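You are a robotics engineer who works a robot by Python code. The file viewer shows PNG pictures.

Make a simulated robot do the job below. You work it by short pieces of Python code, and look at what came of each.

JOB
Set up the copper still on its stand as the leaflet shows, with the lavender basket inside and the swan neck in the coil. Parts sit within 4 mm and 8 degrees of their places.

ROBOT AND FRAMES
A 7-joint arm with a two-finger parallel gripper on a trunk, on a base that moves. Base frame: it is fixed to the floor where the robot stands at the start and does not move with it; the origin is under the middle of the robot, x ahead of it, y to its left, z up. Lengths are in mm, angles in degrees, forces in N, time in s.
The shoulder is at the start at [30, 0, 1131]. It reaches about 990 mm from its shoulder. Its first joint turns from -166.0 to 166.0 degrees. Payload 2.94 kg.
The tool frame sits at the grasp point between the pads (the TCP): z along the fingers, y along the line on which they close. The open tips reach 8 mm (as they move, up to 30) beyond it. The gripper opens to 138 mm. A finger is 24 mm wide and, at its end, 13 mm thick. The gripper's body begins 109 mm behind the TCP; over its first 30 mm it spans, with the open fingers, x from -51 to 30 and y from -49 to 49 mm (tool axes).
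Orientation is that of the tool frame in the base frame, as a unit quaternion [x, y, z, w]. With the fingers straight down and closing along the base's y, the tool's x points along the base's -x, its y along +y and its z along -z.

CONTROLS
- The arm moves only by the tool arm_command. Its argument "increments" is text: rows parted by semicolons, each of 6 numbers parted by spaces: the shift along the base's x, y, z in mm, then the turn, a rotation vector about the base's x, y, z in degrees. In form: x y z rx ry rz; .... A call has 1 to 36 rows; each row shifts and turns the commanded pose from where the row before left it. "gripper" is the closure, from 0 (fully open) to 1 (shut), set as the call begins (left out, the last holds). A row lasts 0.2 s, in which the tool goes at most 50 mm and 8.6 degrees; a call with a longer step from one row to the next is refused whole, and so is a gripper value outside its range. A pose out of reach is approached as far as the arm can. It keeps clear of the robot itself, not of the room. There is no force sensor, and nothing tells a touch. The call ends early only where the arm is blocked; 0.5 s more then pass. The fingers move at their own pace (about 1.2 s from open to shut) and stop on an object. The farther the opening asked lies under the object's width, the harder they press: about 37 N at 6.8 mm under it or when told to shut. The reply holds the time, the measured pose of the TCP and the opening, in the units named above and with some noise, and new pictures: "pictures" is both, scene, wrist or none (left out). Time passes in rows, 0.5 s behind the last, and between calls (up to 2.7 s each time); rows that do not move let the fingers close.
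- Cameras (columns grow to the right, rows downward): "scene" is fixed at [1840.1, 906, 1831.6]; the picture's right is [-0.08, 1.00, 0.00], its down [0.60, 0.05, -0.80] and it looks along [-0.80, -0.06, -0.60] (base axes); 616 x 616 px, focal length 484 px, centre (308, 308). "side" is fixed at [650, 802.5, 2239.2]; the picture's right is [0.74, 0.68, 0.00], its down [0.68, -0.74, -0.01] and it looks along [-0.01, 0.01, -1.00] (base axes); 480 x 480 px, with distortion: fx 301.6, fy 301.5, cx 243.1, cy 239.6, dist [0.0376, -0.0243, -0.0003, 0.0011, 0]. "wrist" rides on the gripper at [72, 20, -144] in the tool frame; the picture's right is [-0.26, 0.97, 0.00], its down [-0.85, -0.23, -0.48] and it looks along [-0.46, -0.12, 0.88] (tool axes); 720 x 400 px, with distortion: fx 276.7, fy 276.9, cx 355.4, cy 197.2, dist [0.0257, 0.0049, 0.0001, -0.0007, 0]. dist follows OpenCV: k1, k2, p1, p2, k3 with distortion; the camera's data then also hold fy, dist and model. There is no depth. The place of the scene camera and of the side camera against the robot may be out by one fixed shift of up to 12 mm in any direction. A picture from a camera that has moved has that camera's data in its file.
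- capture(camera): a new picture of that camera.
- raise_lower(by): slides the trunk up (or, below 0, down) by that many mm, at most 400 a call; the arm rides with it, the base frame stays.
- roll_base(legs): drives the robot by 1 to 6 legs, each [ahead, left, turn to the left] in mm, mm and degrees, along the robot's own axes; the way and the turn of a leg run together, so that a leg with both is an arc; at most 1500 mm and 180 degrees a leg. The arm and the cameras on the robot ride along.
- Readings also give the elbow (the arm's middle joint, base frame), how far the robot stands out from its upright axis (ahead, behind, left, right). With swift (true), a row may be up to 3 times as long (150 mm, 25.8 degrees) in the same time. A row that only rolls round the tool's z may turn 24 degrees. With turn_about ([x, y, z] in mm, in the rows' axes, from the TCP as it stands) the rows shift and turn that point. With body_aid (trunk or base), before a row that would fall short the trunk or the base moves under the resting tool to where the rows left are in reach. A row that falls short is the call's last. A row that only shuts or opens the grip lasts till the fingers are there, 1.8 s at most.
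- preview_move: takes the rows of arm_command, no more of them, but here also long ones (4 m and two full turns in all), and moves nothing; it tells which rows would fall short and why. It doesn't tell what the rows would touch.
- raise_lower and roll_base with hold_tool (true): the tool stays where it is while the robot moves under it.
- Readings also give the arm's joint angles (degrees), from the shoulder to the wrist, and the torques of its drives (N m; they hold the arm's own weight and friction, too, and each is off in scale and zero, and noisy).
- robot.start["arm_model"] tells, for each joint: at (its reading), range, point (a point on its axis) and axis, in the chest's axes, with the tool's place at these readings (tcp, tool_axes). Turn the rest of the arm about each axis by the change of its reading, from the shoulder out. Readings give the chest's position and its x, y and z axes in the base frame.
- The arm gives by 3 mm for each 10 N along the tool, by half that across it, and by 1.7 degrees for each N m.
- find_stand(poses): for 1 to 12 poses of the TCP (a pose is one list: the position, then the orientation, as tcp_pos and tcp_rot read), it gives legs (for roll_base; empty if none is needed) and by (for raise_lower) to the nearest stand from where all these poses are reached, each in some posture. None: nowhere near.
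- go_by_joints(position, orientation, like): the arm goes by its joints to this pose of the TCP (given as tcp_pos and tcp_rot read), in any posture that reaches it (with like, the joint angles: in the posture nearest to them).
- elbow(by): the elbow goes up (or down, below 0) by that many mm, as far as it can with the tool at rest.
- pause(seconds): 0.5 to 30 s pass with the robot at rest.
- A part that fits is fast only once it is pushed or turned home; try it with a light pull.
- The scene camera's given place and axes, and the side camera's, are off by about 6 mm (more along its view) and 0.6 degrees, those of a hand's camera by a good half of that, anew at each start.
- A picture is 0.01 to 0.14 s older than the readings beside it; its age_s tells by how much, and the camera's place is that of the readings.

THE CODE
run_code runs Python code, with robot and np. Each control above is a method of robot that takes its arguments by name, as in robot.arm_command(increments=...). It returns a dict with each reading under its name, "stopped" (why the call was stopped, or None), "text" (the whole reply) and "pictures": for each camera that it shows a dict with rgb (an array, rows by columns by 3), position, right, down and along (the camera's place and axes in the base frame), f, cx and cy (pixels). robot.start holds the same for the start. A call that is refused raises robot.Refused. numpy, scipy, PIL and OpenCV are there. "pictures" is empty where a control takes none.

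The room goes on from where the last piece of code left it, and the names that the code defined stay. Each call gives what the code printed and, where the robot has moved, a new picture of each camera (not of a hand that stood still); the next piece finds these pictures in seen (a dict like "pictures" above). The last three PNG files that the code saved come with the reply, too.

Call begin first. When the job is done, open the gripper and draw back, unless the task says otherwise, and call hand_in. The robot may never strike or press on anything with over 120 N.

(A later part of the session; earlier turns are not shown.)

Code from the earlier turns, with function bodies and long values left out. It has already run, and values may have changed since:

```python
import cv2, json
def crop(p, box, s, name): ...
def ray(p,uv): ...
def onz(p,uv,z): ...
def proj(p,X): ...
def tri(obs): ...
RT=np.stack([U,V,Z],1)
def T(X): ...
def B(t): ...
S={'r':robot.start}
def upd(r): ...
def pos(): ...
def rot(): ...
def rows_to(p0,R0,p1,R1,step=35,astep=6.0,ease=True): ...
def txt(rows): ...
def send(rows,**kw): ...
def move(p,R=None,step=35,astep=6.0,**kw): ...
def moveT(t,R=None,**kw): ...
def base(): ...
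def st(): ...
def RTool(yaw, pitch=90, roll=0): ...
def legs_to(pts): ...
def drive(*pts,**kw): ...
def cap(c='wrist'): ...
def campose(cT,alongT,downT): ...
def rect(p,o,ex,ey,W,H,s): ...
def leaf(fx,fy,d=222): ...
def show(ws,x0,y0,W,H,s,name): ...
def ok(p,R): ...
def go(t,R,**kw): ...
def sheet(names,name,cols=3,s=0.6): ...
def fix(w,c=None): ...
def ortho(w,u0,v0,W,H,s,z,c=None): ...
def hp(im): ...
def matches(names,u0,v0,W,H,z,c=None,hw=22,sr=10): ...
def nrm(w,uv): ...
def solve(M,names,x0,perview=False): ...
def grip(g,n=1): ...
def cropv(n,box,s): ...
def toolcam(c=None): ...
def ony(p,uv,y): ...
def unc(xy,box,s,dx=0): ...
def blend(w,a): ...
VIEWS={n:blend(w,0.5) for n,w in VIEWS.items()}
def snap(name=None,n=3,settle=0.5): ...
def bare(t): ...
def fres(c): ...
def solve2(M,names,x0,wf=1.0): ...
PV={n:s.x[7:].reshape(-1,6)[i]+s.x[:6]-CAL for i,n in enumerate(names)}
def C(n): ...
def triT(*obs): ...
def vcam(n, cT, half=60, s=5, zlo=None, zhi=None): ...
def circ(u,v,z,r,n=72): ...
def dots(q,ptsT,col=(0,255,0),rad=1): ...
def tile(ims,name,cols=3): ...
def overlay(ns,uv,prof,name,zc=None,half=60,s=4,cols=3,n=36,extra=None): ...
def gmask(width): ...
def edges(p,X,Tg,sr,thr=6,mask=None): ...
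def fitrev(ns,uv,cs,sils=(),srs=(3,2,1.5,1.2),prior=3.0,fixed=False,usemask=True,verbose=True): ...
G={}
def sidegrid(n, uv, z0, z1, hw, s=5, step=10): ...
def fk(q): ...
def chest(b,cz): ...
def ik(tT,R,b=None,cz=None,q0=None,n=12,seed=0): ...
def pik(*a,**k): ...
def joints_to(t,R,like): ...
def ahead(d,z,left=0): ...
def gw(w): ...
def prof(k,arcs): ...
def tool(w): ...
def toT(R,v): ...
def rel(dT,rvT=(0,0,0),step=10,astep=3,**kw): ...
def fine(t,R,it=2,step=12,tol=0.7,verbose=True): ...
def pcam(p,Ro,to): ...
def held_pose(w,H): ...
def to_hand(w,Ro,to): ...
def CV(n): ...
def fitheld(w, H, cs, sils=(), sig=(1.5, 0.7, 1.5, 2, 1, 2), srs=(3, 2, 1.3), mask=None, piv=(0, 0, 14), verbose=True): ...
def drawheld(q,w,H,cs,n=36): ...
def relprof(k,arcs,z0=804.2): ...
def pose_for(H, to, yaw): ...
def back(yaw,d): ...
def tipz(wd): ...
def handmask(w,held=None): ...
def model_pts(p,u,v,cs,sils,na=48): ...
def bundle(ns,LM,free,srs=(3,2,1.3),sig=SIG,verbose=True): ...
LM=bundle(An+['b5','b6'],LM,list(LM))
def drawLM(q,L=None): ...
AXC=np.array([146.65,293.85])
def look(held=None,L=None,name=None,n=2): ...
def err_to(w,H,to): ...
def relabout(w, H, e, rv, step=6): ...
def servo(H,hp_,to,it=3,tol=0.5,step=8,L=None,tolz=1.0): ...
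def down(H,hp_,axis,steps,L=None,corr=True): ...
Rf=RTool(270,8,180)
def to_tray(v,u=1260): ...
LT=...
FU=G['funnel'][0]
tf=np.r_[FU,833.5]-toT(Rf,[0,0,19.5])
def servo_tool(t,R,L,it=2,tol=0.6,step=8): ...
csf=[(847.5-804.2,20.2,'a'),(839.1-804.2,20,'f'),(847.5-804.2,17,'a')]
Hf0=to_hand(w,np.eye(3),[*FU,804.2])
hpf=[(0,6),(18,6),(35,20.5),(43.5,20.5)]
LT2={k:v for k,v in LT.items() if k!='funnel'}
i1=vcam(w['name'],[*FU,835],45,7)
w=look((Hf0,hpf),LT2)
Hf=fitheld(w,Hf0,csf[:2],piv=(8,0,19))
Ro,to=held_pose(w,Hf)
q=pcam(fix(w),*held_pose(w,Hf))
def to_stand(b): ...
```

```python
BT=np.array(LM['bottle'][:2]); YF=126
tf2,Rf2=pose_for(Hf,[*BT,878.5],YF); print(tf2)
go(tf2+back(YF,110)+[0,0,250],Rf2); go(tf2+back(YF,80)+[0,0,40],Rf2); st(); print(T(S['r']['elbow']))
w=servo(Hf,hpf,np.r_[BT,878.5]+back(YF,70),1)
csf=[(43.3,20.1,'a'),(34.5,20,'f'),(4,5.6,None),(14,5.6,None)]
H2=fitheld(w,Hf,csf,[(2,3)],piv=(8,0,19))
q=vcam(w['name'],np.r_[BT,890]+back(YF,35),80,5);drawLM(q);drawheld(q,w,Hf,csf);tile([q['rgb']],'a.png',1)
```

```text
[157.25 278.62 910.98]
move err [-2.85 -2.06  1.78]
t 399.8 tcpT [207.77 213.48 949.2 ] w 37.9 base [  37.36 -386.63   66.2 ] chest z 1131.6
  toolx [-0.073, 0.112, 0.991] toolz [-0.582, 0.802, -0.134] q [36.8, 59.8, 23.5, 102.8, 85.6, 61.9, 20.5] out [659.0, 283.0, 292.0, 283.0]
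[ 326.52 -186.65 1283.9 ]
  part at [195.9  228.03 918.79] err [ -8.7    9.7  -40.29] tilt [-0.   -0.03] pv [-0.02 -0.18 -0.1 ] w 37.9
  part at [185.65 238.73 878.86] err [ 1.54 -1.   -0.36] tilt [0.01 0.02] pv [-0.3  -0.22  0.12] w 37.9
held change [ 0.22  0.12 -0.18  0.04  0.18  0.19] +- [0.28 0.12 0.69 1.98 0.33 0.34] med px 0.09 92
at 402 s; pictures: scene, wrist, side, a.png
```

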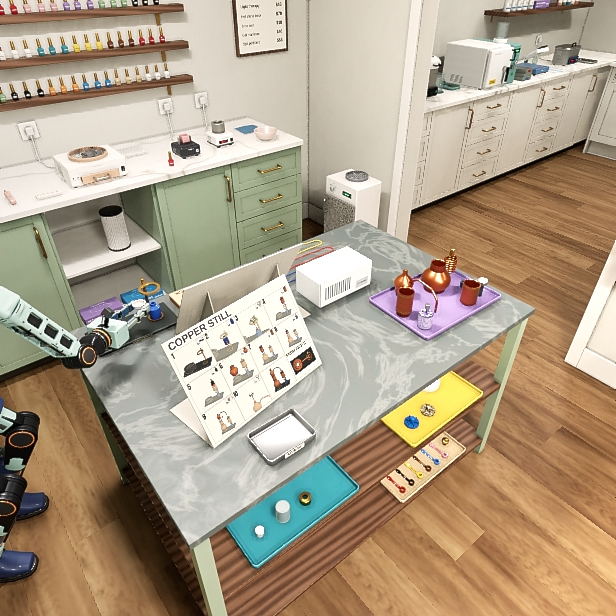

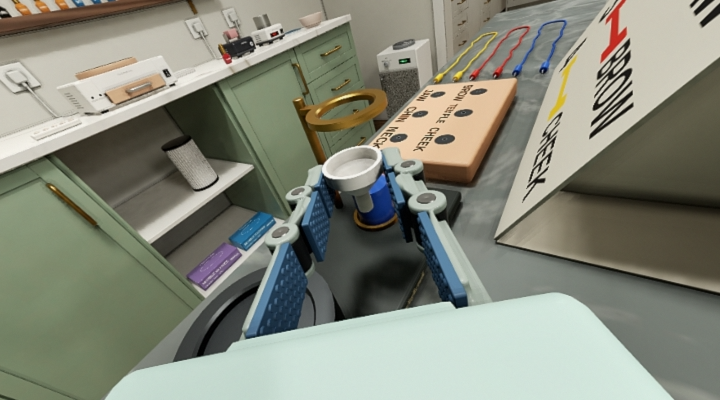

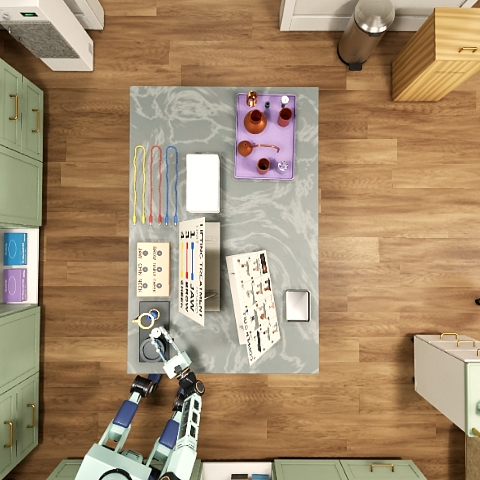

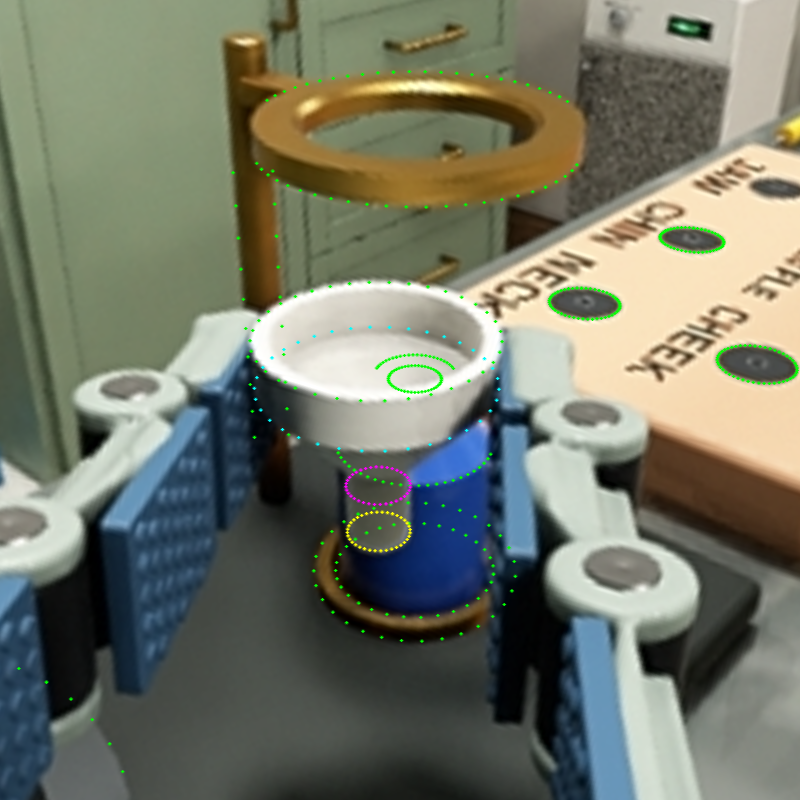

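```python
Hf=H2
w=servo(Hf,hpf,np.r_[BT,878.8]+back(YF,25),1,step=7)
print(S['r']['joint torques'])
w=servo(Hf,hpf,np.r_[BT,878.5],4,tol=0.35,step=5)
print(S['r']['joint torques'])
H2=fitheld(w,Hf,csf,[(2,3)],piv=(8,0,19))
q=vcam(w['name'],np.r_[BT,890],45,8);raw=q['rgb'].copy();drawLM(q);drawheld(q,w,Hf,csf+[(1,5)]);tile([raw,q['rgb']],'a.png',2)
```

```text
part at [185.96 238.63 879.16] err [-25.21  35.5   -0.36] tilt [-0.03 -0.27] pv [-0.28 -0.23 -0.16] w 37.9
  part at [161.54 274.39 878.94] err [-0.8  -0.25 -0.14] tilt [-0.01 -0.25] pv [-0.22  0.29 -0.5 ] w 37.9
[0.44, -16.28, 8.05, -2.88, 0.47, 2.34, -0.03]
  part at [161.54 274.4  878.94] err [-15.49  19.96  -0.44] tilt [-0.01 -0.24] pv [-0.22  0.29 -0.49] w 37.9
  part at [144.48 294.84 878.84] err [ 1.57 -0.48 -0.34] tilt [-0.03 -0.25] pv [ 0.41 -0.22 -0.5 ] w 37.9
  part at [146.6  295.17 878.3 ] err [-0.55 -0.81  0.2 ] tilt [-0.05 -0.31] pv [ 0.8  -0.3  -0.68] w 37.9
  part at [146.24 294.22 878.32] err [-0.19  0.14  0.18] tilt [0.29 0.13] pv [0.37 0.21 0.12] w 37.9
[0.51, -16.29, 8.38, -2.93, 0.47, 2.27, -0.04]
held change [-0.26 -0.23  0.45 -0.09  0.3  -0.58] +- [0.34 0.14 0.86 1.98 0.37 0.4 ] med px 0.11 79
at 410 s; pictures: scene, wrist, side, a.png
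```

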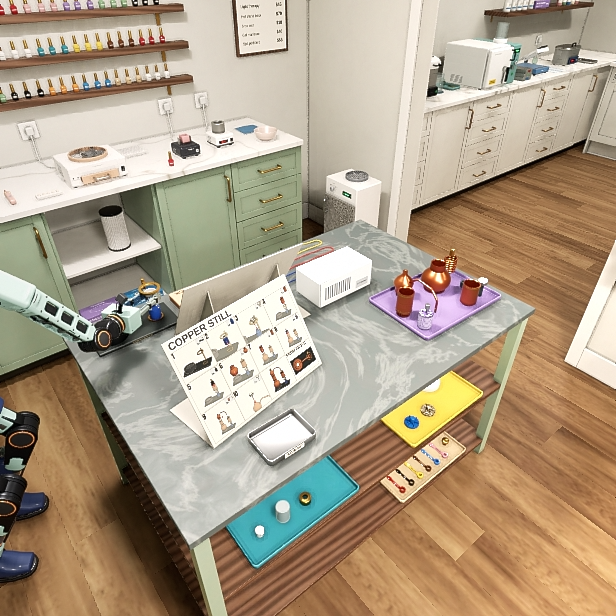

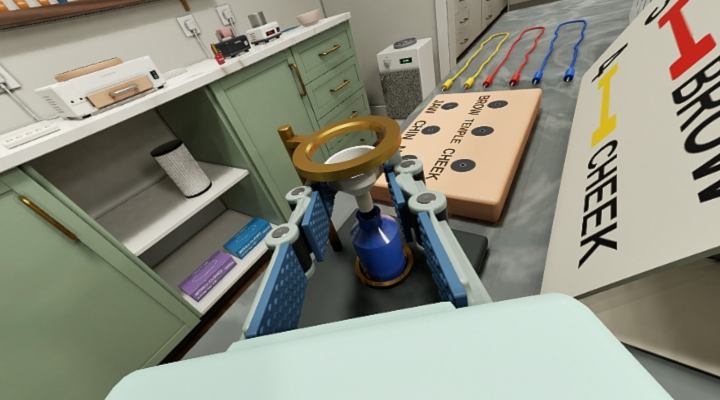

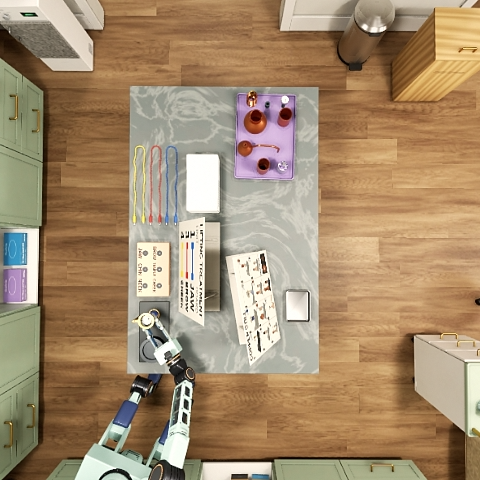

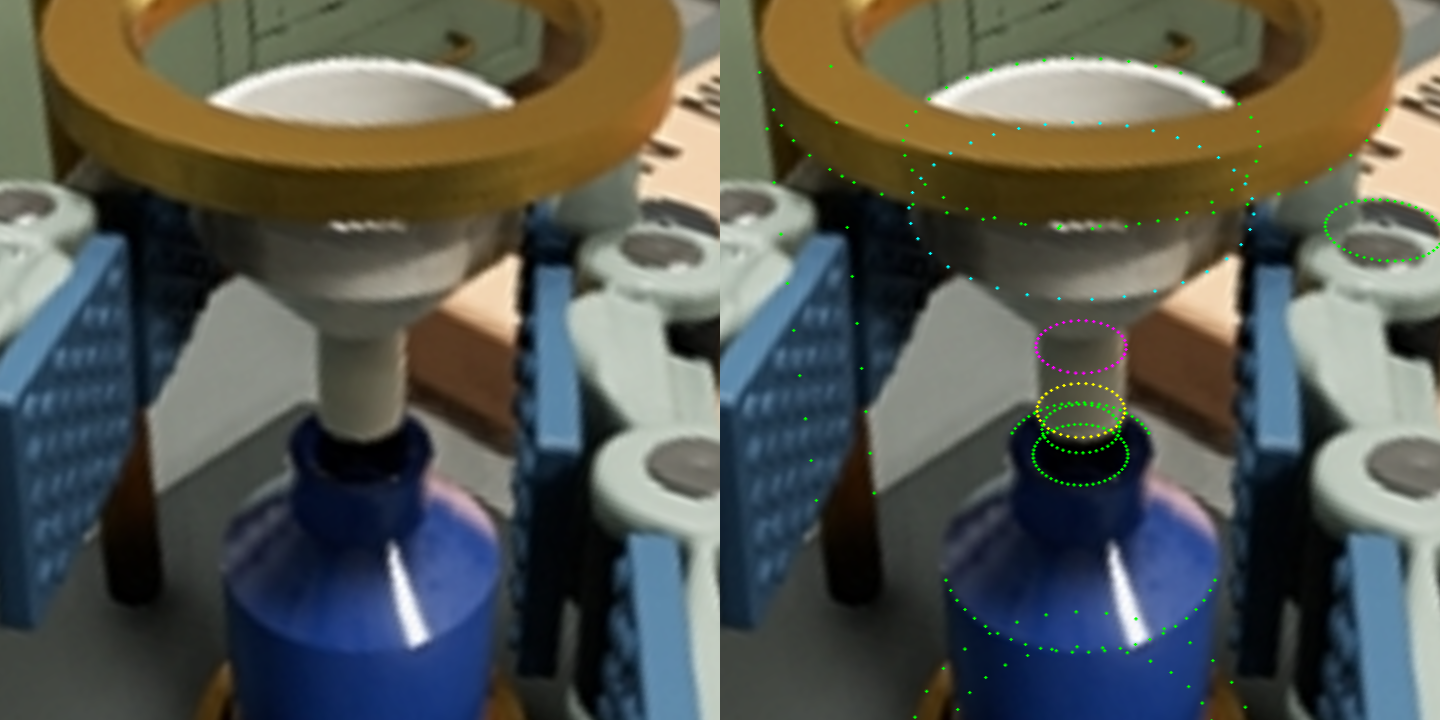

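```python
def jac(q):
    a,M,pts=fk(q);J=[]
    for i in range(7):
        d=np.array(q,float);d[i]+=0.05;J.append((fk(d)[0]-a)/np.radians(0.05)/1000)
    return np.array(J).T
def tq(n=3):
    v=[S['r']['joint torques']]
    for i in range(n-1): v.append(upd(robot.pause(seconds=0.5))['joint torques'])
    return np.mean(v,0)
def force(t0,t1=None):
    t1=np.array(S['r']['joint torques']) if t1 is None else t1
    J=jac(S['r']['joint angles']);Rc=chest(base(),0)[1];wt=np.array([.5,.35,.5,.7,1,1,1.])
    F=np.linalg.lstsq(J.T*wt[:,None],-(t1-t0)*wt,rcond=None)[0]; return RT.T@Rc@F
def down(H,hp_,axis,steps,L=None,gain=0.6,fmax=2.5,t0=None):
    t0=tq() if t0 is None else t0; S['t0']=t0
    for dz in list(steps)+[None]:
        w=look((H,hp_),L); e,rv,t=err_to(w,H,[*axis,0]); F=force(t0); print('  part at',t,'err',e[:2],'tilt',rv[:2],'F',F.round(1),'w',w['width'])
        if dz is None or F[2]>fmax: break
        c=np.clip(e[:2],-1,1)*gain
        if rel([c[0],c[1],-dz],step=2.5).get('stopped'): break
    return w
w=down(Hf,hpf,BT,[2.5,2,2,2,3,3,3,2,1.5,1,1,1])
H2=fitheld(w,Hf,csf[:2],piv=(8,0,19))
q=vcam(w['name'],np.r_[BT,885],45,8);raw=q['rgb'].copy();drawLM(q);drawheld(q,w,Hf,csf[:2]);tile([raw,q['rgb']],'a.png',2)
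```

```text
part at [146.24 294.22 878.25] err [-0.19  0.14] tilt [0.28 0.1 ] F [ 0.  -0.2  0.1] w 37.9
  part at [145.63 293.43 875.92] err [0.42 0.93] tilt [0.27 0.11] F [ 0.1 -0.2 -0. ] w 37.9
  part at [146.99 293.5  874.05] err [-0.94  0.86] tilt [0.3  0.14] F [ 0.1  0.1 -0.1] w 37.9
  part at [146.91 294.98 872.01] err [-0.86 -0.62] tilt [0.29 0.18] F [-0.1  0.3 -0.1] w 37.9
  part at [146.1  294.03 869.44] err [-0.05  0.33] tilt [0.29 0.12] F [0.  0.2 0. ] w 37.9
  part at [145.56 294.69 865.81] err [ 0.49 -0.33] tilt [0.31 0.17] F [-0.   0.5 -0.1] w 37.9
  part at [145.39 294.7  863.25] err [ 0.66 -0.34] tilt [0.29 0.15] F [ 0.   0.5 -0.2] w 37.9
  part at [145.52 294.87 860.7 ] err [ 0.53 -0.51] tilt [0.28 0.19] F [ 0.1  0.4 -0.2] w 37.9
  part at [146.86 294.86 858.78] err [-0.81 -0.5 ] tilt [0.29 0.12] F [ 0.   0.2 -0.2] w 37.9
  part at [146.5  294.44 857.31] err [-0.45 -0.08] tilt [0.28 0.13] F [ 0.1  0.5 -0.2] w 37.9
  part at [145.62 295.11 856.26] err [ 0.43 -0.75] tilt [0.26 0.15] F [ 0.1  0.5 -0.2] w 37.9
  part at [146.31 293.35 855.97] err [-0.26  1.01] tilt [0.1  0.02] F [-0.7  0.5  3.6] w 37.9
held change [-0.07 -0.03  0.15 -0.02 -0.05 -0.15] +- [0.28 0.14 0.71 1.98 0.34 0.49] med px 0.09 72
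at 423 s; pictures: scene, wrist, side, a.png
```

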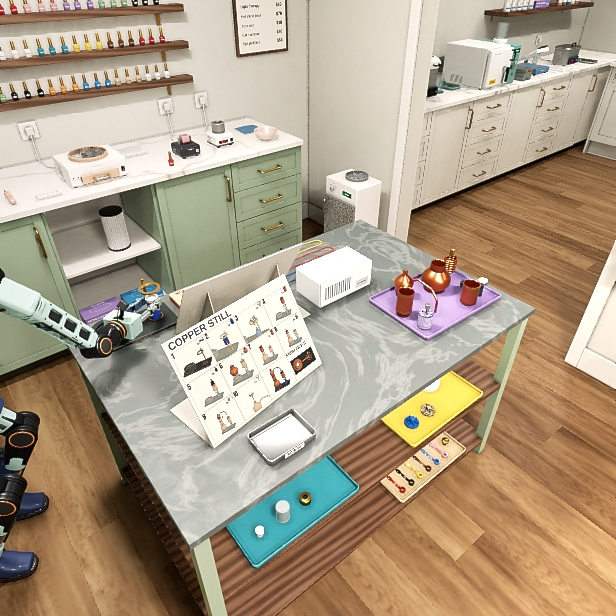

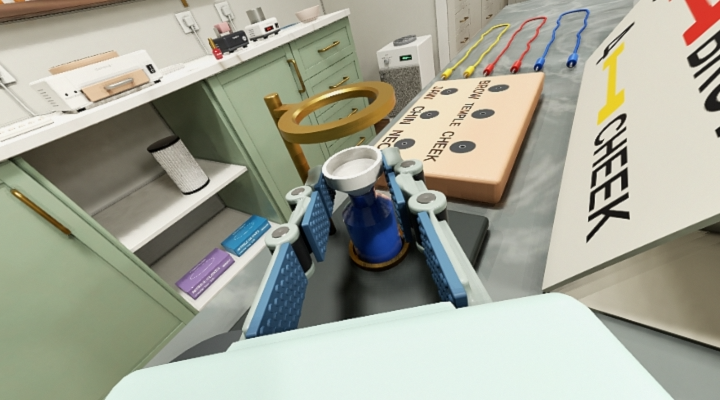

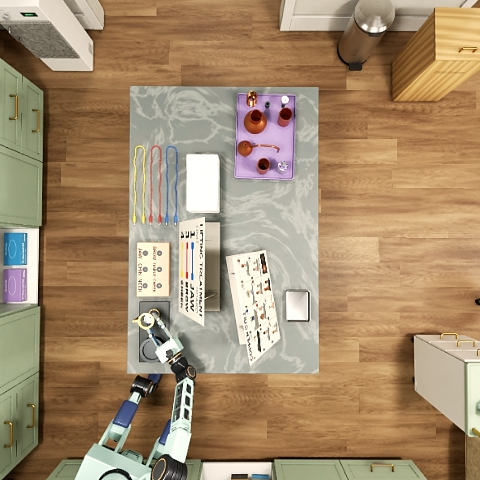

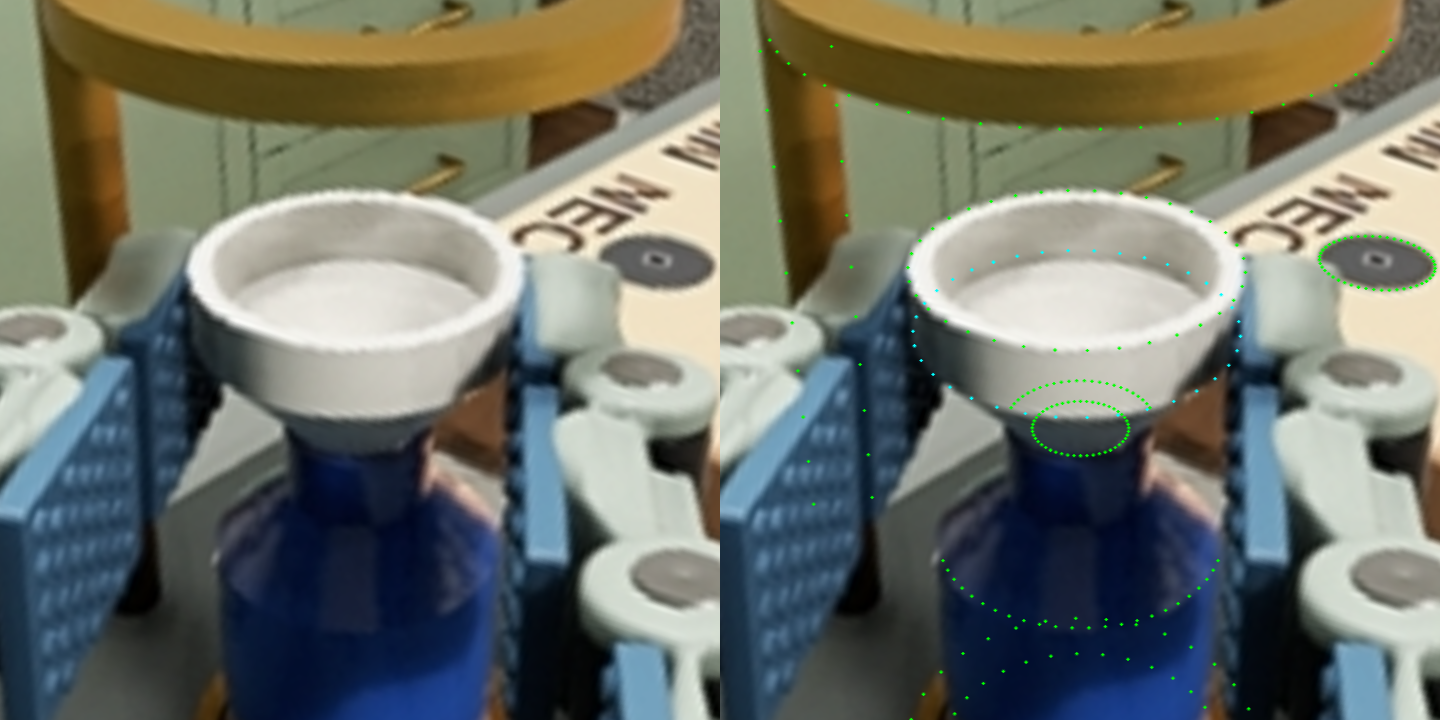

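```python
rel([0,0,0.5]); grip(gw(45)); grip(gw(56))
del LM['bottle']
n1=look()['name']
rel(back(YF,40)+[0,0,3],step=8); n2=look()['name']
rel(back(YF,40)+[0,0,30],step=12); n3=look()['name']
G['funnel_s']=fitrev([n1,n2,n3],AXC,[(899.3,20.1,'a'),(890.5,20,'f')])
G['bottle_s']=fitrev([n1,n2,n3],AXC,[(857.8,19,'f'),(826,18.8,None)],[(0,1)])
overlay([n1,n2,n3],G['funnel_s'][0],G['funnel_s'][1]+G['bottle_s'][1][:1],'a.png',zc=870,half=60,s=3.9)
```

```text
uv [146.   293.56] z,r [[898.9, 20.2], [889.6, 19.7]] med px 0.11
uv [146.41 293.2 ] z,r [[857.9, 18.9], [826.0, 18.8]] med px 0.11
at 430 s; pictures: scene, wrist, side, a.png
```

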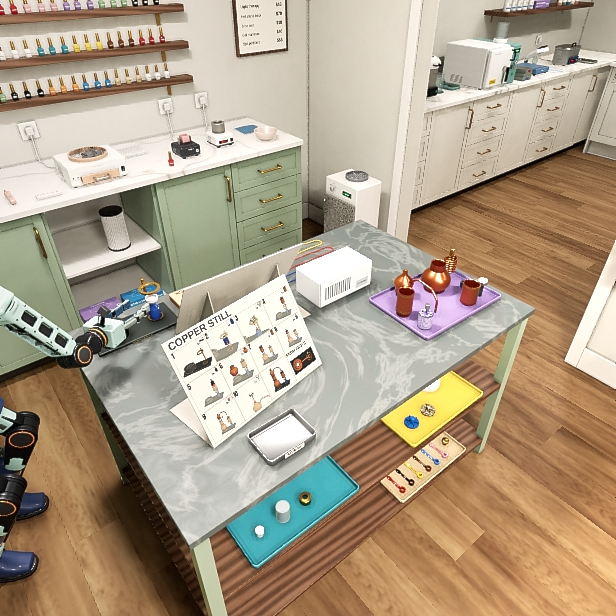

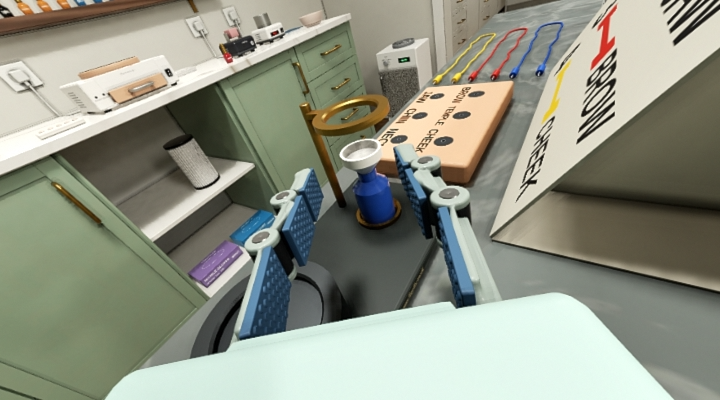

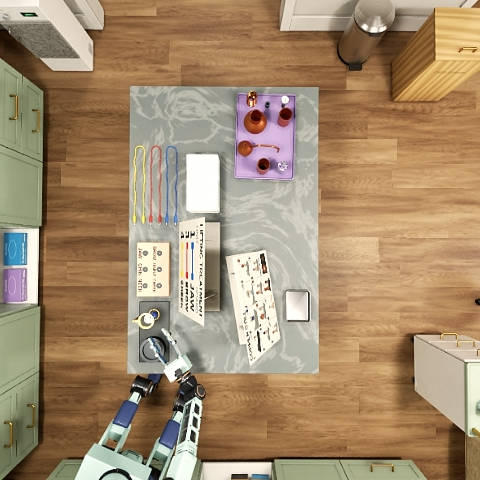

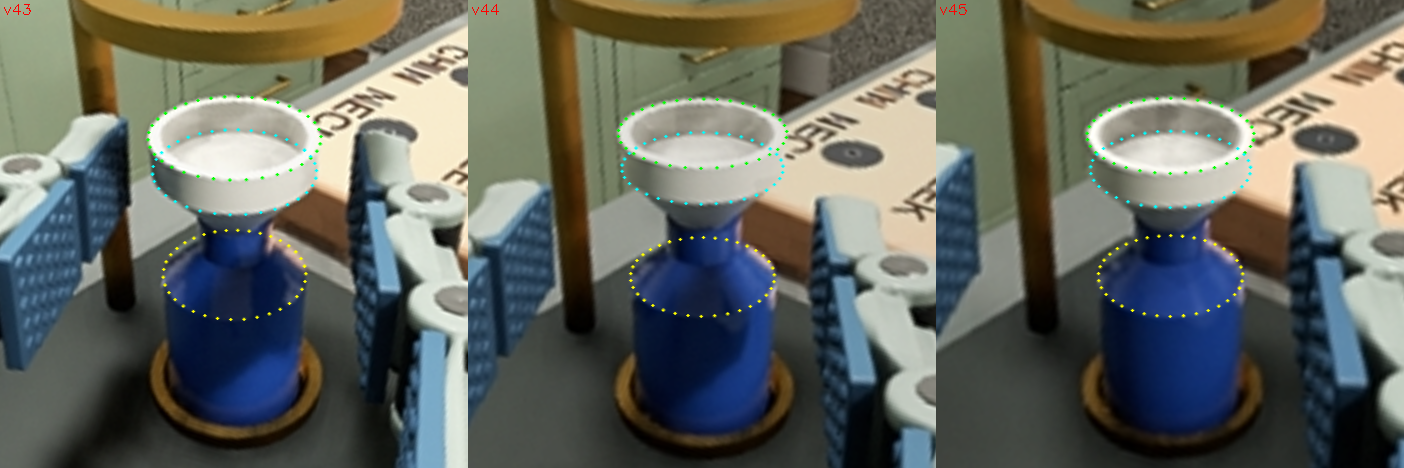

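```python
p=T(pos()); go([p[0]+15,p[1]-30,1100],rot()); go([220,120,1250],rot())
HOME=[0,-3,0,102,0,81,0]
joints_to(ahead(430,1250),RTool(base()[2],90,0),HOME); st()
grip(gw(76))
drive((300,-420,90)); to_tray(1180,1250); st()
BK=G['bucket'][0]
Rk=RTool(90,90,0)
pik([*BK,882],Rk,q0=[0,30,0,90,0,60,90])
```

```text
t 436.2 tcpT [ 211.11    6.77 1250.7 ] w 56.3 base [  37.36 -386.63   66.2 ] chest z 1131.6
  toolx [-0.404, -0.915, 0.002] toolz [0.0, -0.002, -1.0] q [13.4, 2.6, 13.8, 87.9, -0.7, 89.7, 0.3] out [481.0, 283.0, 292.0, 283.0]
base [ 300.85 -419.11   90.2 ] want (300, -420, 90)
base [ 917.47 -426.27   89.7 ] want (912, -420, 90)
base [1310.11   -2.11 -179.1 ] want (1320, 0, 180)
base [1297.27  796.31  179.1 ] want (1290, 800, 180)
base [1253.33 1183.18  179.6 ] want (1250, 1180, 180)
t 462.6 tcpT [ 823.69 1187.84 1251.5 ] w 76.4 base [1253.33 1183.18  179.6 ] chest z 1132.3
  toolx [1.0, -0.002, 0.0] toolz [0.0, 0.0, -1.0] q [13.4, 2.6, 13.8, 87.9, -0.6, 89.7, 0.1] out [481.0, 283.0, 292.0, 283.0]
  cost 0.00 [ -0.  35.  -3. 108.   3.  38.  85.] elbow [ 991. 1186. 1409.]
at 463 s; pictures: scene, wrist, side
```

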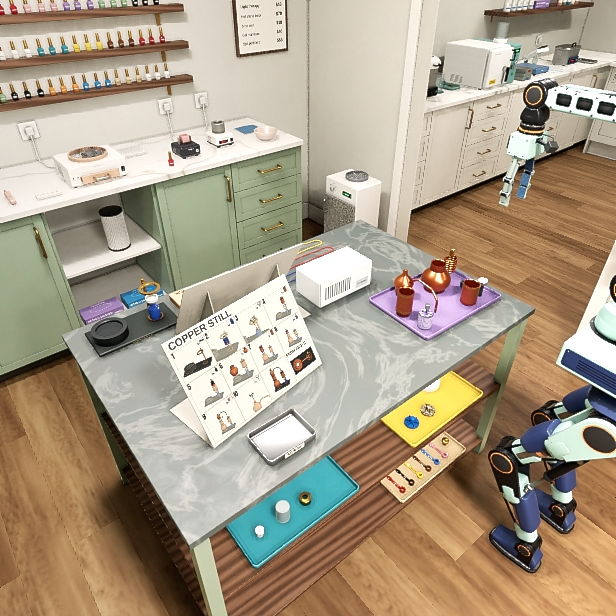

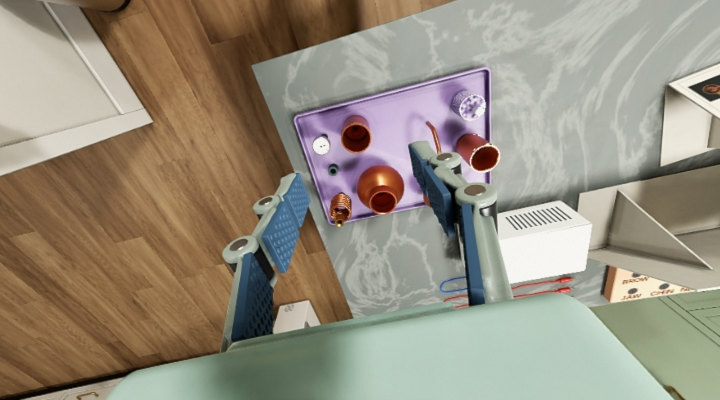

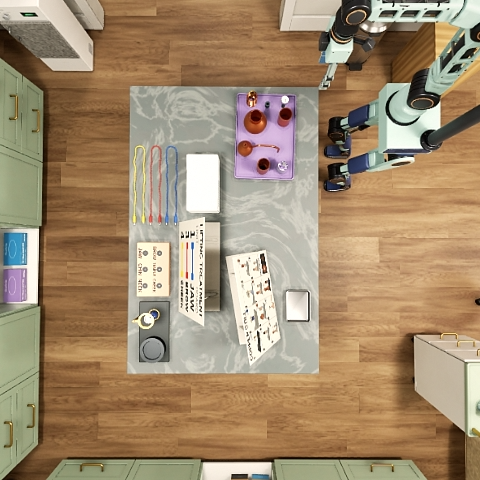

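```python
del LT['funnel']
LT['holder']=[673.7,1279.7,[(823,11,'b'),(823,6.3,'a'),(803.9,11,'f')],[]]
LT['column']=[*G['column'][0],[(897.7,24.4,'a'),(822,27.6,None),(890,27.8,None)],[(1,2)]]
LT['basket']=[*G['basket'][0],[(895,7.7,'b'),(879.5,7.9,'f'),(859.3,23.5,'b')],[(0,1)]]
LT['head']=[*G['head'][0],[(905.4,9,'a')],[]]
go([*BK,1050],Rk); go([*BK,960],Rk,step=25)
w=servo_tool([*BK,935],Rk,LT,1); n1=w['name']
w=servo_tool([*BK,882],Rk,LT,3); n2=w['name']
r=fitrev([n1,n2],BK,[(885.9,26.1,'a'),(885,28.6,'b'),(811.8,28.8,'f')],prior=1)
csk=[(81.7,26.1,'a'),(80.8,28.6,'b'),(7.6,28.8,'f')]
Hk0=to_hand(w,np.eye(3),[*r[0],804.2]);print(Hk0[1])
overlay([n1,n2],*r,'a.png',half=70,s=5,cols=2)
```

```text
tool at [ 750.01 1202.71  959.85] err [ -0.06   2.36 -24.85] [ 0.31 -0.07  0.12] pv [-0.03  0.17 -0.43] tq [0.36, -13.43, 0.35, -5.57, -0.02, -0.05, -0.03]
  tool at [ 748.49 1206.43  934.13] err [ 1.45 -1.36  0.87] [-0.07  0.2  -0.36] pv [ 0.78  0.23 -0.58] tq [0.37, -13.9, 0.23, -5.24, -0.03, -0.03, -0.02]
  tool at [ 748.55 1206.42  934.19] err [  1.4   -1.35 -52.19] [-0.06  0.2  -0.36] pv [ 0.73  0.25 -0.59] tq [0.31, -13.56, 0.25, -5.43, -0.05, -0.03, -0.02]
  tool at [ 751.7  1204.82  881.86] err [-1.75  0.25  0.14] [ 0.05 -0.11  0.02] pv [ 0.56 -0.72 -0.24] tq [0.33, -14.3, 0.49, -4.71, -0.03, -0.04, -0.03]
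  tool at [ 750.3  1204.68  882.82] err [-0.36  0.39 -0.82] [ 0.02 -0.17 -0.01] pv [ 0.45 -0.57 -0.38] tq [0.46, -14.03, 0.47, -4.87, -0.03, -0.07, -0.03]
  tool at [ 749.44 1205.29  881.84] err [ 0.5  -0.22  0.16] [ 0.03 -0.11  0.02] pv [-0.28 -0.24 -0.61] tq [0.29, -14.23, 0.46, -4.77, -0.05, -0.04, -0.03]
uv [ 749.96 1205.13] z,r [[885.7, 26.0], [886.6, 27.2], [811.8, 28.9]] med px 0.10
[ 0.12 -0.67 77.64]
at 475 s; pictures: scene, wrist, side, a.png
```

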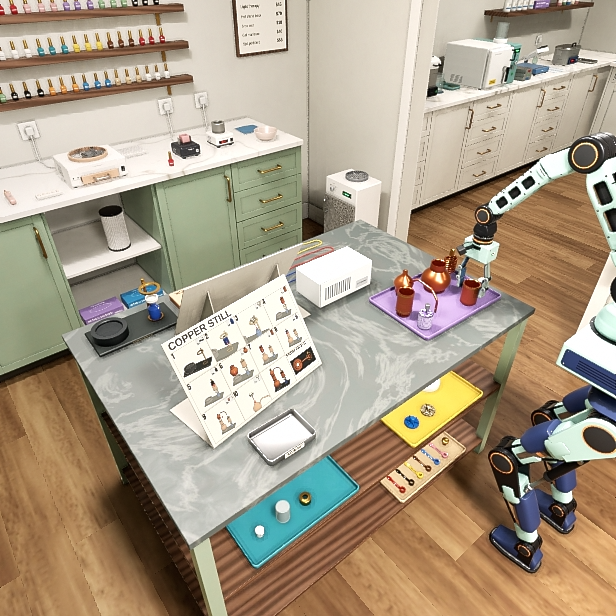

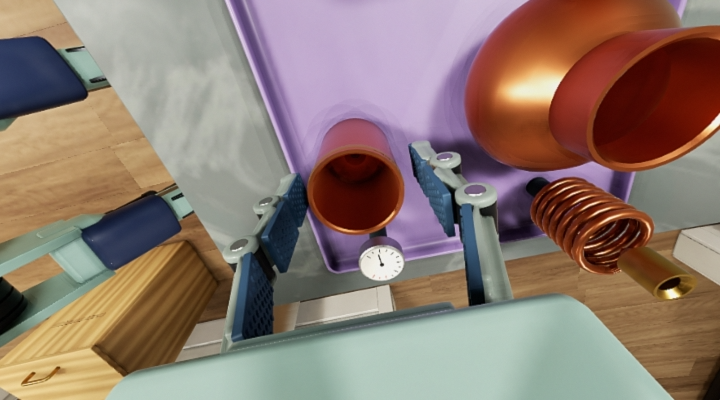

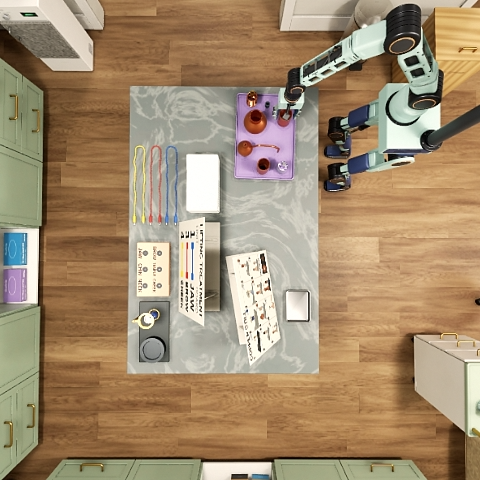

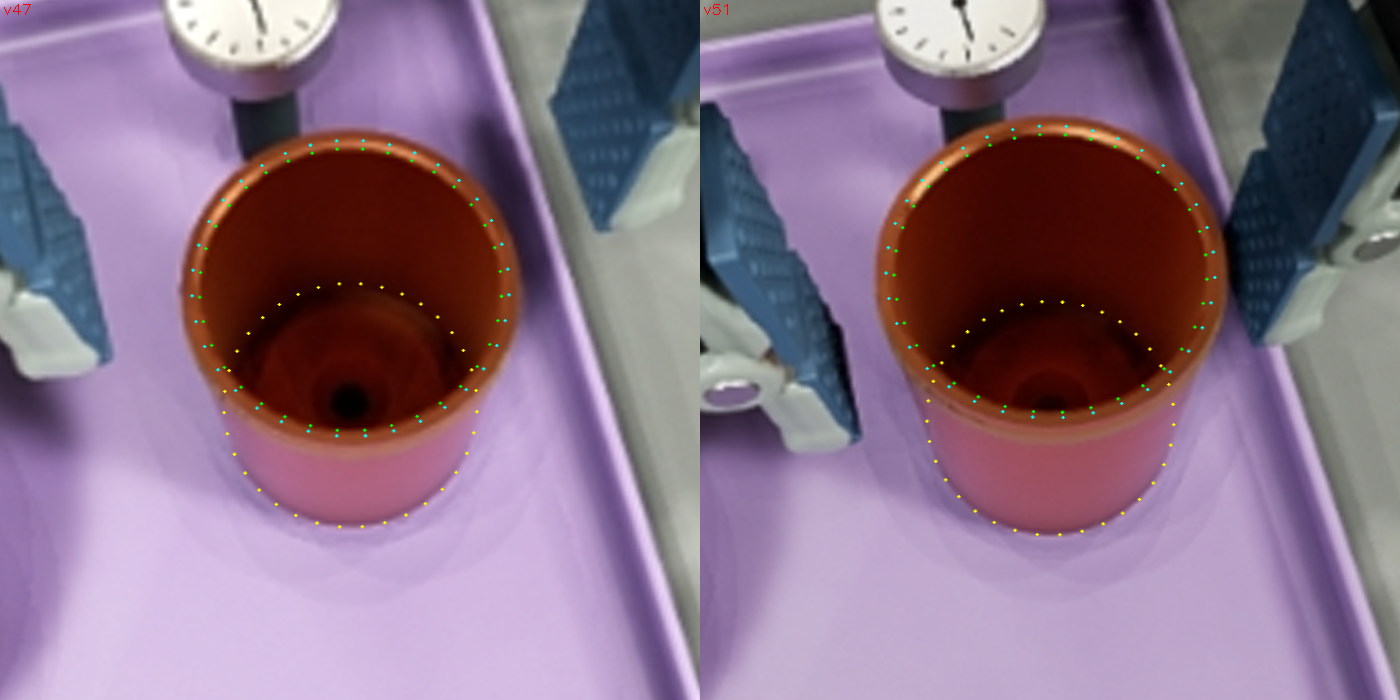

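```python
csk=[(81.5,26.0,'a'),(7.6,28.9,'f')]; hpk=[(0,24),(7,29),(82,29.5)]
fitheld(w,Hk0,csk,srs=(2,1.2))
grip(gw(63));grip(gw(49));print(S['r']['width']); t0=tq()
del LT['bucket']
rel([0,0,30],step=6); w=look((Hk0,hpk),LT); print(force(t0))
Hk=fitheld(w,Hk0,csk,srs=(2,1.2)); Ro,to=held_pose(w,Hk);print(to,Ro[:,2]*57.3)
q=vcam(w['name'],to+[0,0,45],65,5);drawheld(q,w,Hk,csk);tile([q['rgb']],'a.png',1)
go([*BK,1050],Rk); go(ahead(430,1260),RTool(180,90,0))
to_stand((150,-350,90)); st()
```

```text
held change [ 0.02 -0.02 -0.05  0.    0.02 -0.  ] +- [0.17 0.09 0.33 0.16 0.15 2.  ] med px 0.09 72
57.5
[ 0.35  0.03 -0.61]
held change [-0.12  0.68  0.19 -0.12  0.05  0.01] +- [0.17 0.09 0.33 0.16 0.15 2.  ] med px 0.08 72
[ 749.13 1203.98  832.8 ] [ 0.03  0.02 57.3 ]
base [1287.9   804.59 -179.8 ] want (1290, 800, 180)
base [1310.61   -3.93  178.4 ] want (1320, 0, 180)
base [ 911.08 -436.85   92.2 ] want (912, -420, 90)
base [ 160.87 -337.87   88.5 ] want (150, -350, 90)
t 510.2 tcpT [ 164.58   90.6  1260.8 ] w 57.5 base [ 160.87 -337.87   88.5 ] chest z 1131.3
  toolx [-0.026, -1.0, -0.002] toolz [-0.001, 0.002, -1.0] q [10.7, 2.8, 11.4, 85.8, -0.5, 91.4, 0.8] out [482.0, 283.0, 292.0, 283.0]
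at 510 s; pictures: scene, wrist, side, a.png
```

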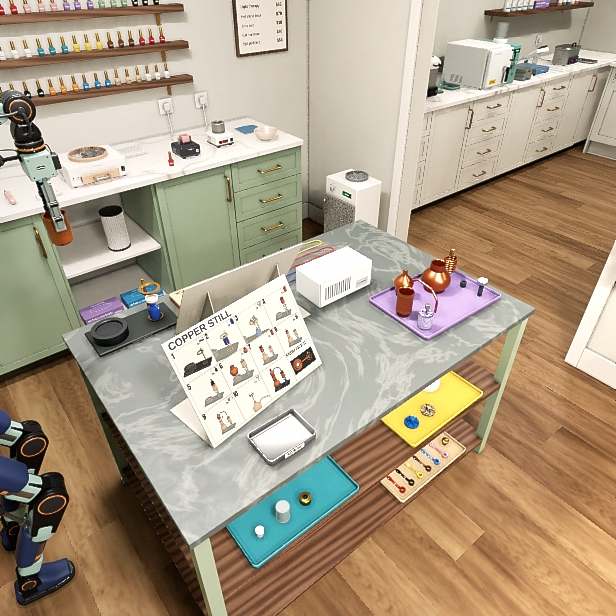

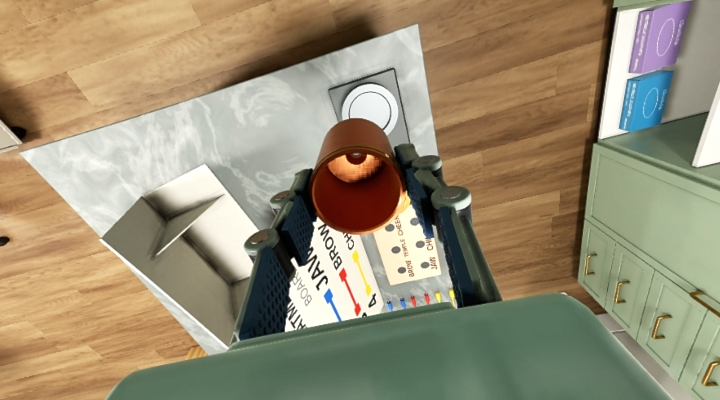

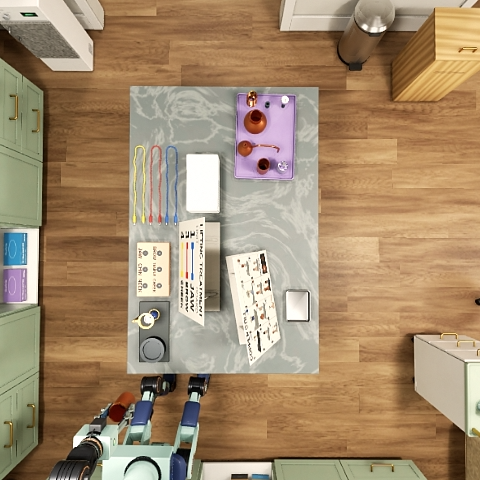

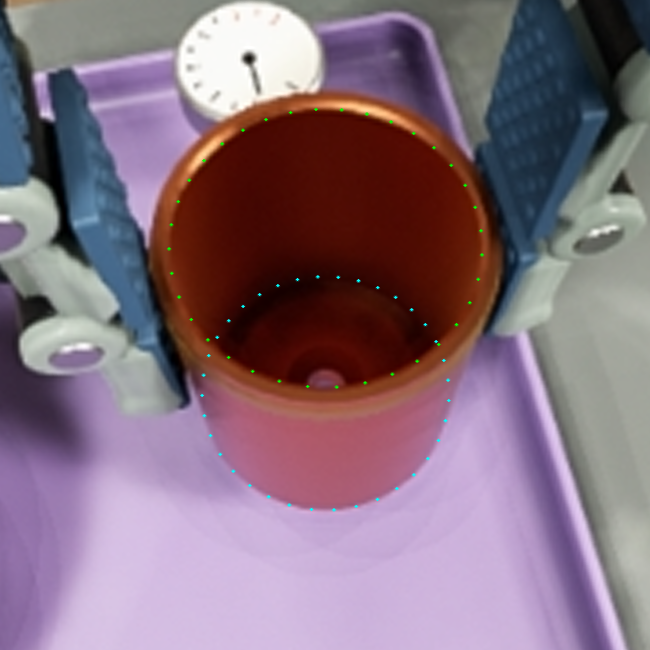

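```python
LM['d4']=[107.9,579.1,[(831.8,12.2,'a')],[]];LM['d5']=[173,579,[(831.8,12.2,'a')],[]]
tk,Rk2=pose_for(Hk,[*AXC,945],165);print(tk)
go(tk+[0,-60,150],Rk2); go(tk+[0,0,30],Rk2,step=25); st()
w=servo(Hk,hpk,[*AXC,955],1)
H2=fitheld(w,Hk,csk,srs=(2,1.2))
w=servo(Hk,hpk,[*AXC,942],4,tol=0.4)
im=VIEWS[w['name']]['rgb'].copy();q=dict(C(w['name']));q['rgb']=im;drawLM(q);tile([cv2.resize(im,None,fx=2,fy=2)],'b.png',1)
q=vcam(w['name'],[*AXC,960],60,6);drawLM(q);drawheld(q,w,Hk,csk);tile([q['rgb']],'a.png',1)
```

```text
[ 146.67  293.98 1022.84]
t 516.1 tcpT [ 144.34  293.34 1051.6 ] w 57.5 base [ 160.73 -337.87   88.5 ] chest z 1131.3
  toolx [0.965, -0.261, 0.009] toolz [0.009, -0.0, -1.0] q [7.4, 40.6, 18.1, 66.2, -12.7, 74.9, -66.5] out [685.0, 283.0, 292.0, 283.0]
  part at [145.63 292.35 975.31] err [  1.02   1.5  -20.31] tilt [0.03 0.57] pv [ 0.38 -0.06 -0.65] w 57.5
  part at [148.12 293.94 954.41] err [-1.47 -0.09  0.59] tilt [ 0.11 -0.26] pv [ 0.51  0.19 -0.17] w 57.5
held change [-0.2  -0.03  0.26  0.14  0.22  0.  ] +- [0.15 0.08 0.31 0.16 0.15 2.  ] med px 0.07 71
  part at [148.13 293.97 954.41] err [ -1.48  -0.12 -12.41] tilt [ 0.11 -0.26] pv [ 0.49  0.2  -0.17] w 57.5
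  part at [147.28 293.56 942.1 ] err [-0.63  0.29 -0.1 ] tilt [ 0.1  -0.23] pv [-0.12 -0.03  0.26] w 57.5
  part at [145.84 293.8  941.32] err [0.81 0.05 0.68] tilt [ 0.09 -0.19] pv [-0.37 -0.03  0.36] w 57.5
  part at [147.61 294.7  941.94] err [-0.96 -0.85  0.06] tilt [ 0.1  -0.26] pv [ 0.08  0.44 -0.05] w 57.5
  part at [145.9  294.26 942.4 ] err [ 0.75 -0.41 -0.4 ] tilt [-0.3   0.07] pv [-0.03  0.34  0.05] w 57.5
at 523 s; pictures: scene, wrist, side, b.png, a.png
```

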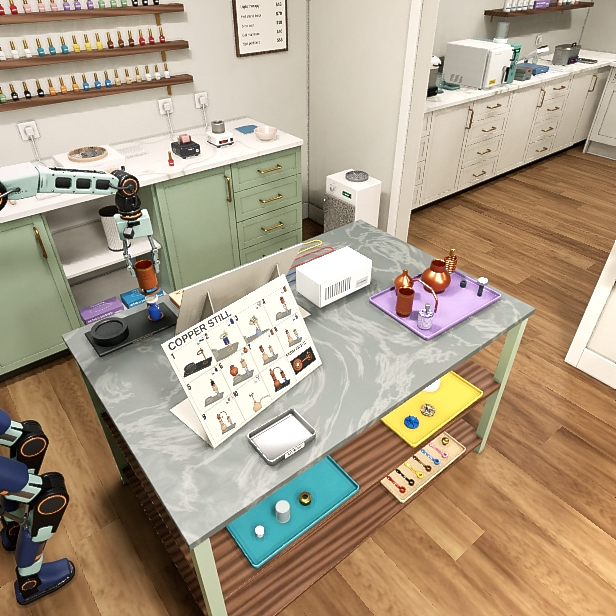

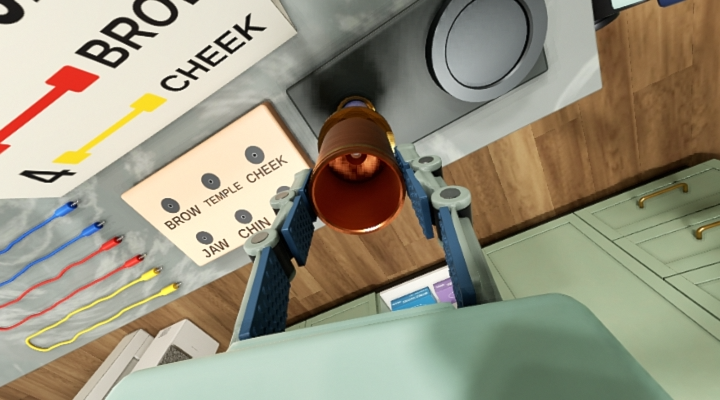

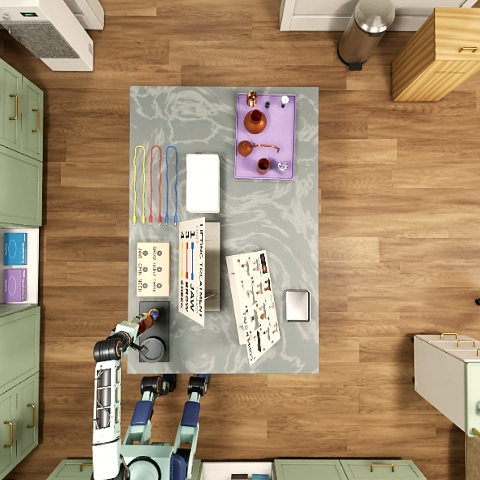

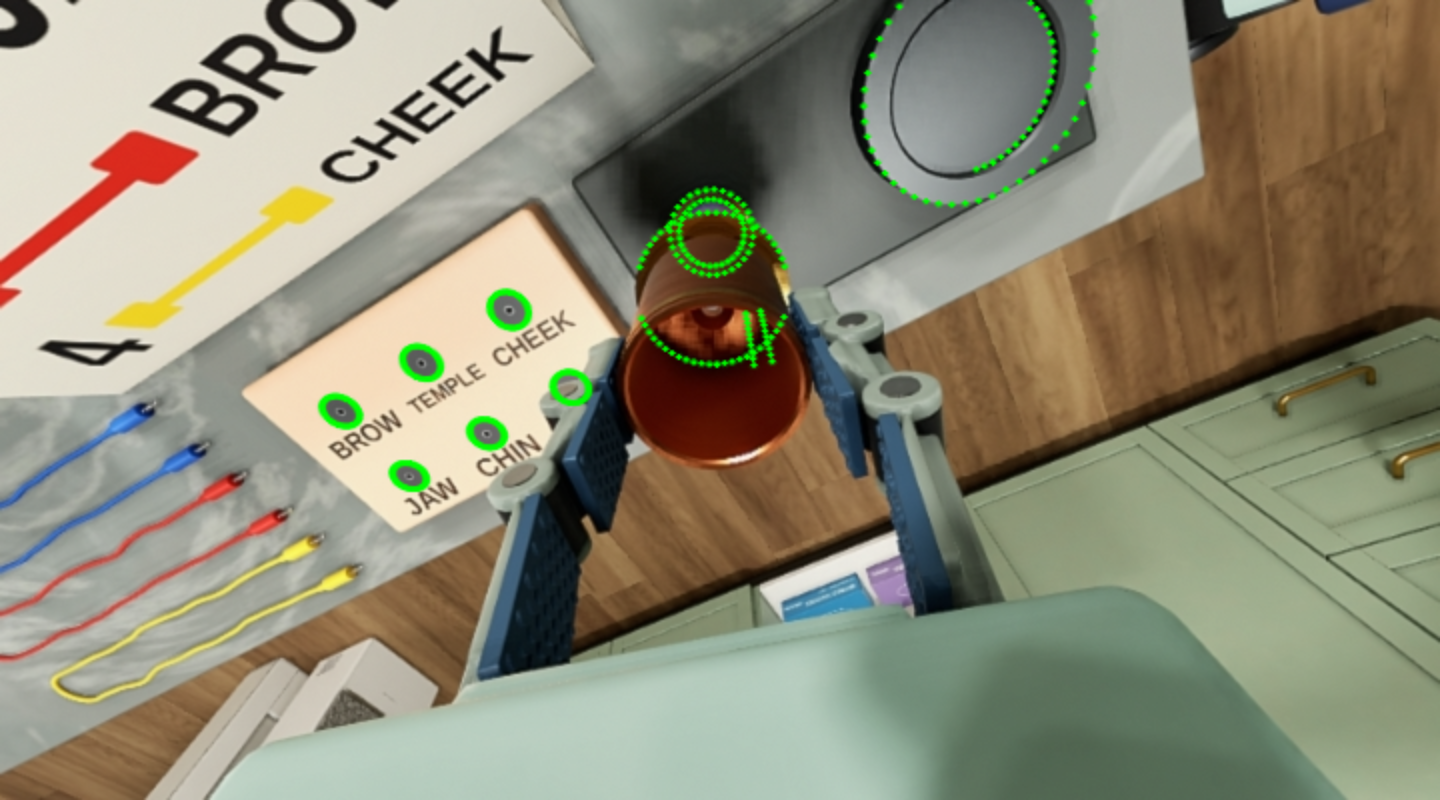

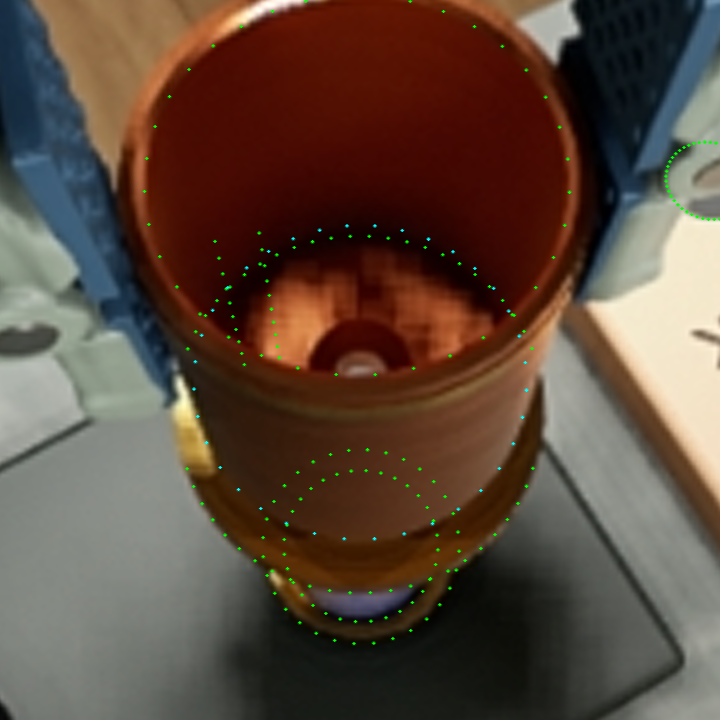

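```python
w=down(Hk,hpk,AXC,[3,2,2,2,2,1.2,1,1,1],gain=0.35)
H2=fitheld(w,Hk,csk,srs=(2,1.2))
q=vcam(w['name'],[*AXC,960],60,6);drawLM(q);drawheld(q,w,Hk,csk);tile([q['rgb']],'a.png',1)
```

```text
part at [145.89 294.26 942.35] err [ 0.76 -0.41] tilt [-0.29  0.08] F [-0.  -0.1 -0. ] w 57.5
  part at [145.72 294.55 939.47] err [ 0.93 -0.7 ] tilt [-0.31  0.12] F [-0.1 -0.  -0.3] w 57.5
  part at [146.65 294.14 936.99] err [-0.   -0.29] tilt [-0.27  0.08] F [ 0.  -0.  -0.1] w 57.5
  part at [145.97 293.53 934.42] err [0.68 0.32] tilt [-0.26  0.09] F [ 0.  -0.   0.1] w 57.5
  part at [146.05 293.63 932.73] err [0.6  0.22] tilt [-0.25  0.07] F [ 0.1  0.1 -0.2] w 57.5
  part at [146.63 294.5  930.07] err [ 0.02 -0.65] tilt [-0.28  0.07] F [ 0.   0.2 -0.2] w 57.5
  part at [146.59 294.53 929.43] err [ 0.06 -0.68] tilt [-0.29  0.1 ] F [-0.1  0.1 -0.2] w 57.5
  part at [147.18 294.21 928.94] err [-0.53 -0.36] tilt [-0.29  0.01] F [-0.8  1.   2.1] w 57.5
  part at [147.09 293.74 928.99] err [-0.44  0.11] tilt [-0.27  0.07] F [0.6 1.6 3.1] w 57.5
held change [-0.21 -0.02  0.25  0.11  0.19  0.  ] +- [0.15 0.08 0.3  0.16 0.14 2.  ] med px 0.08 72
at 533 s; pictures: scene, wrist, side, a.png
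```

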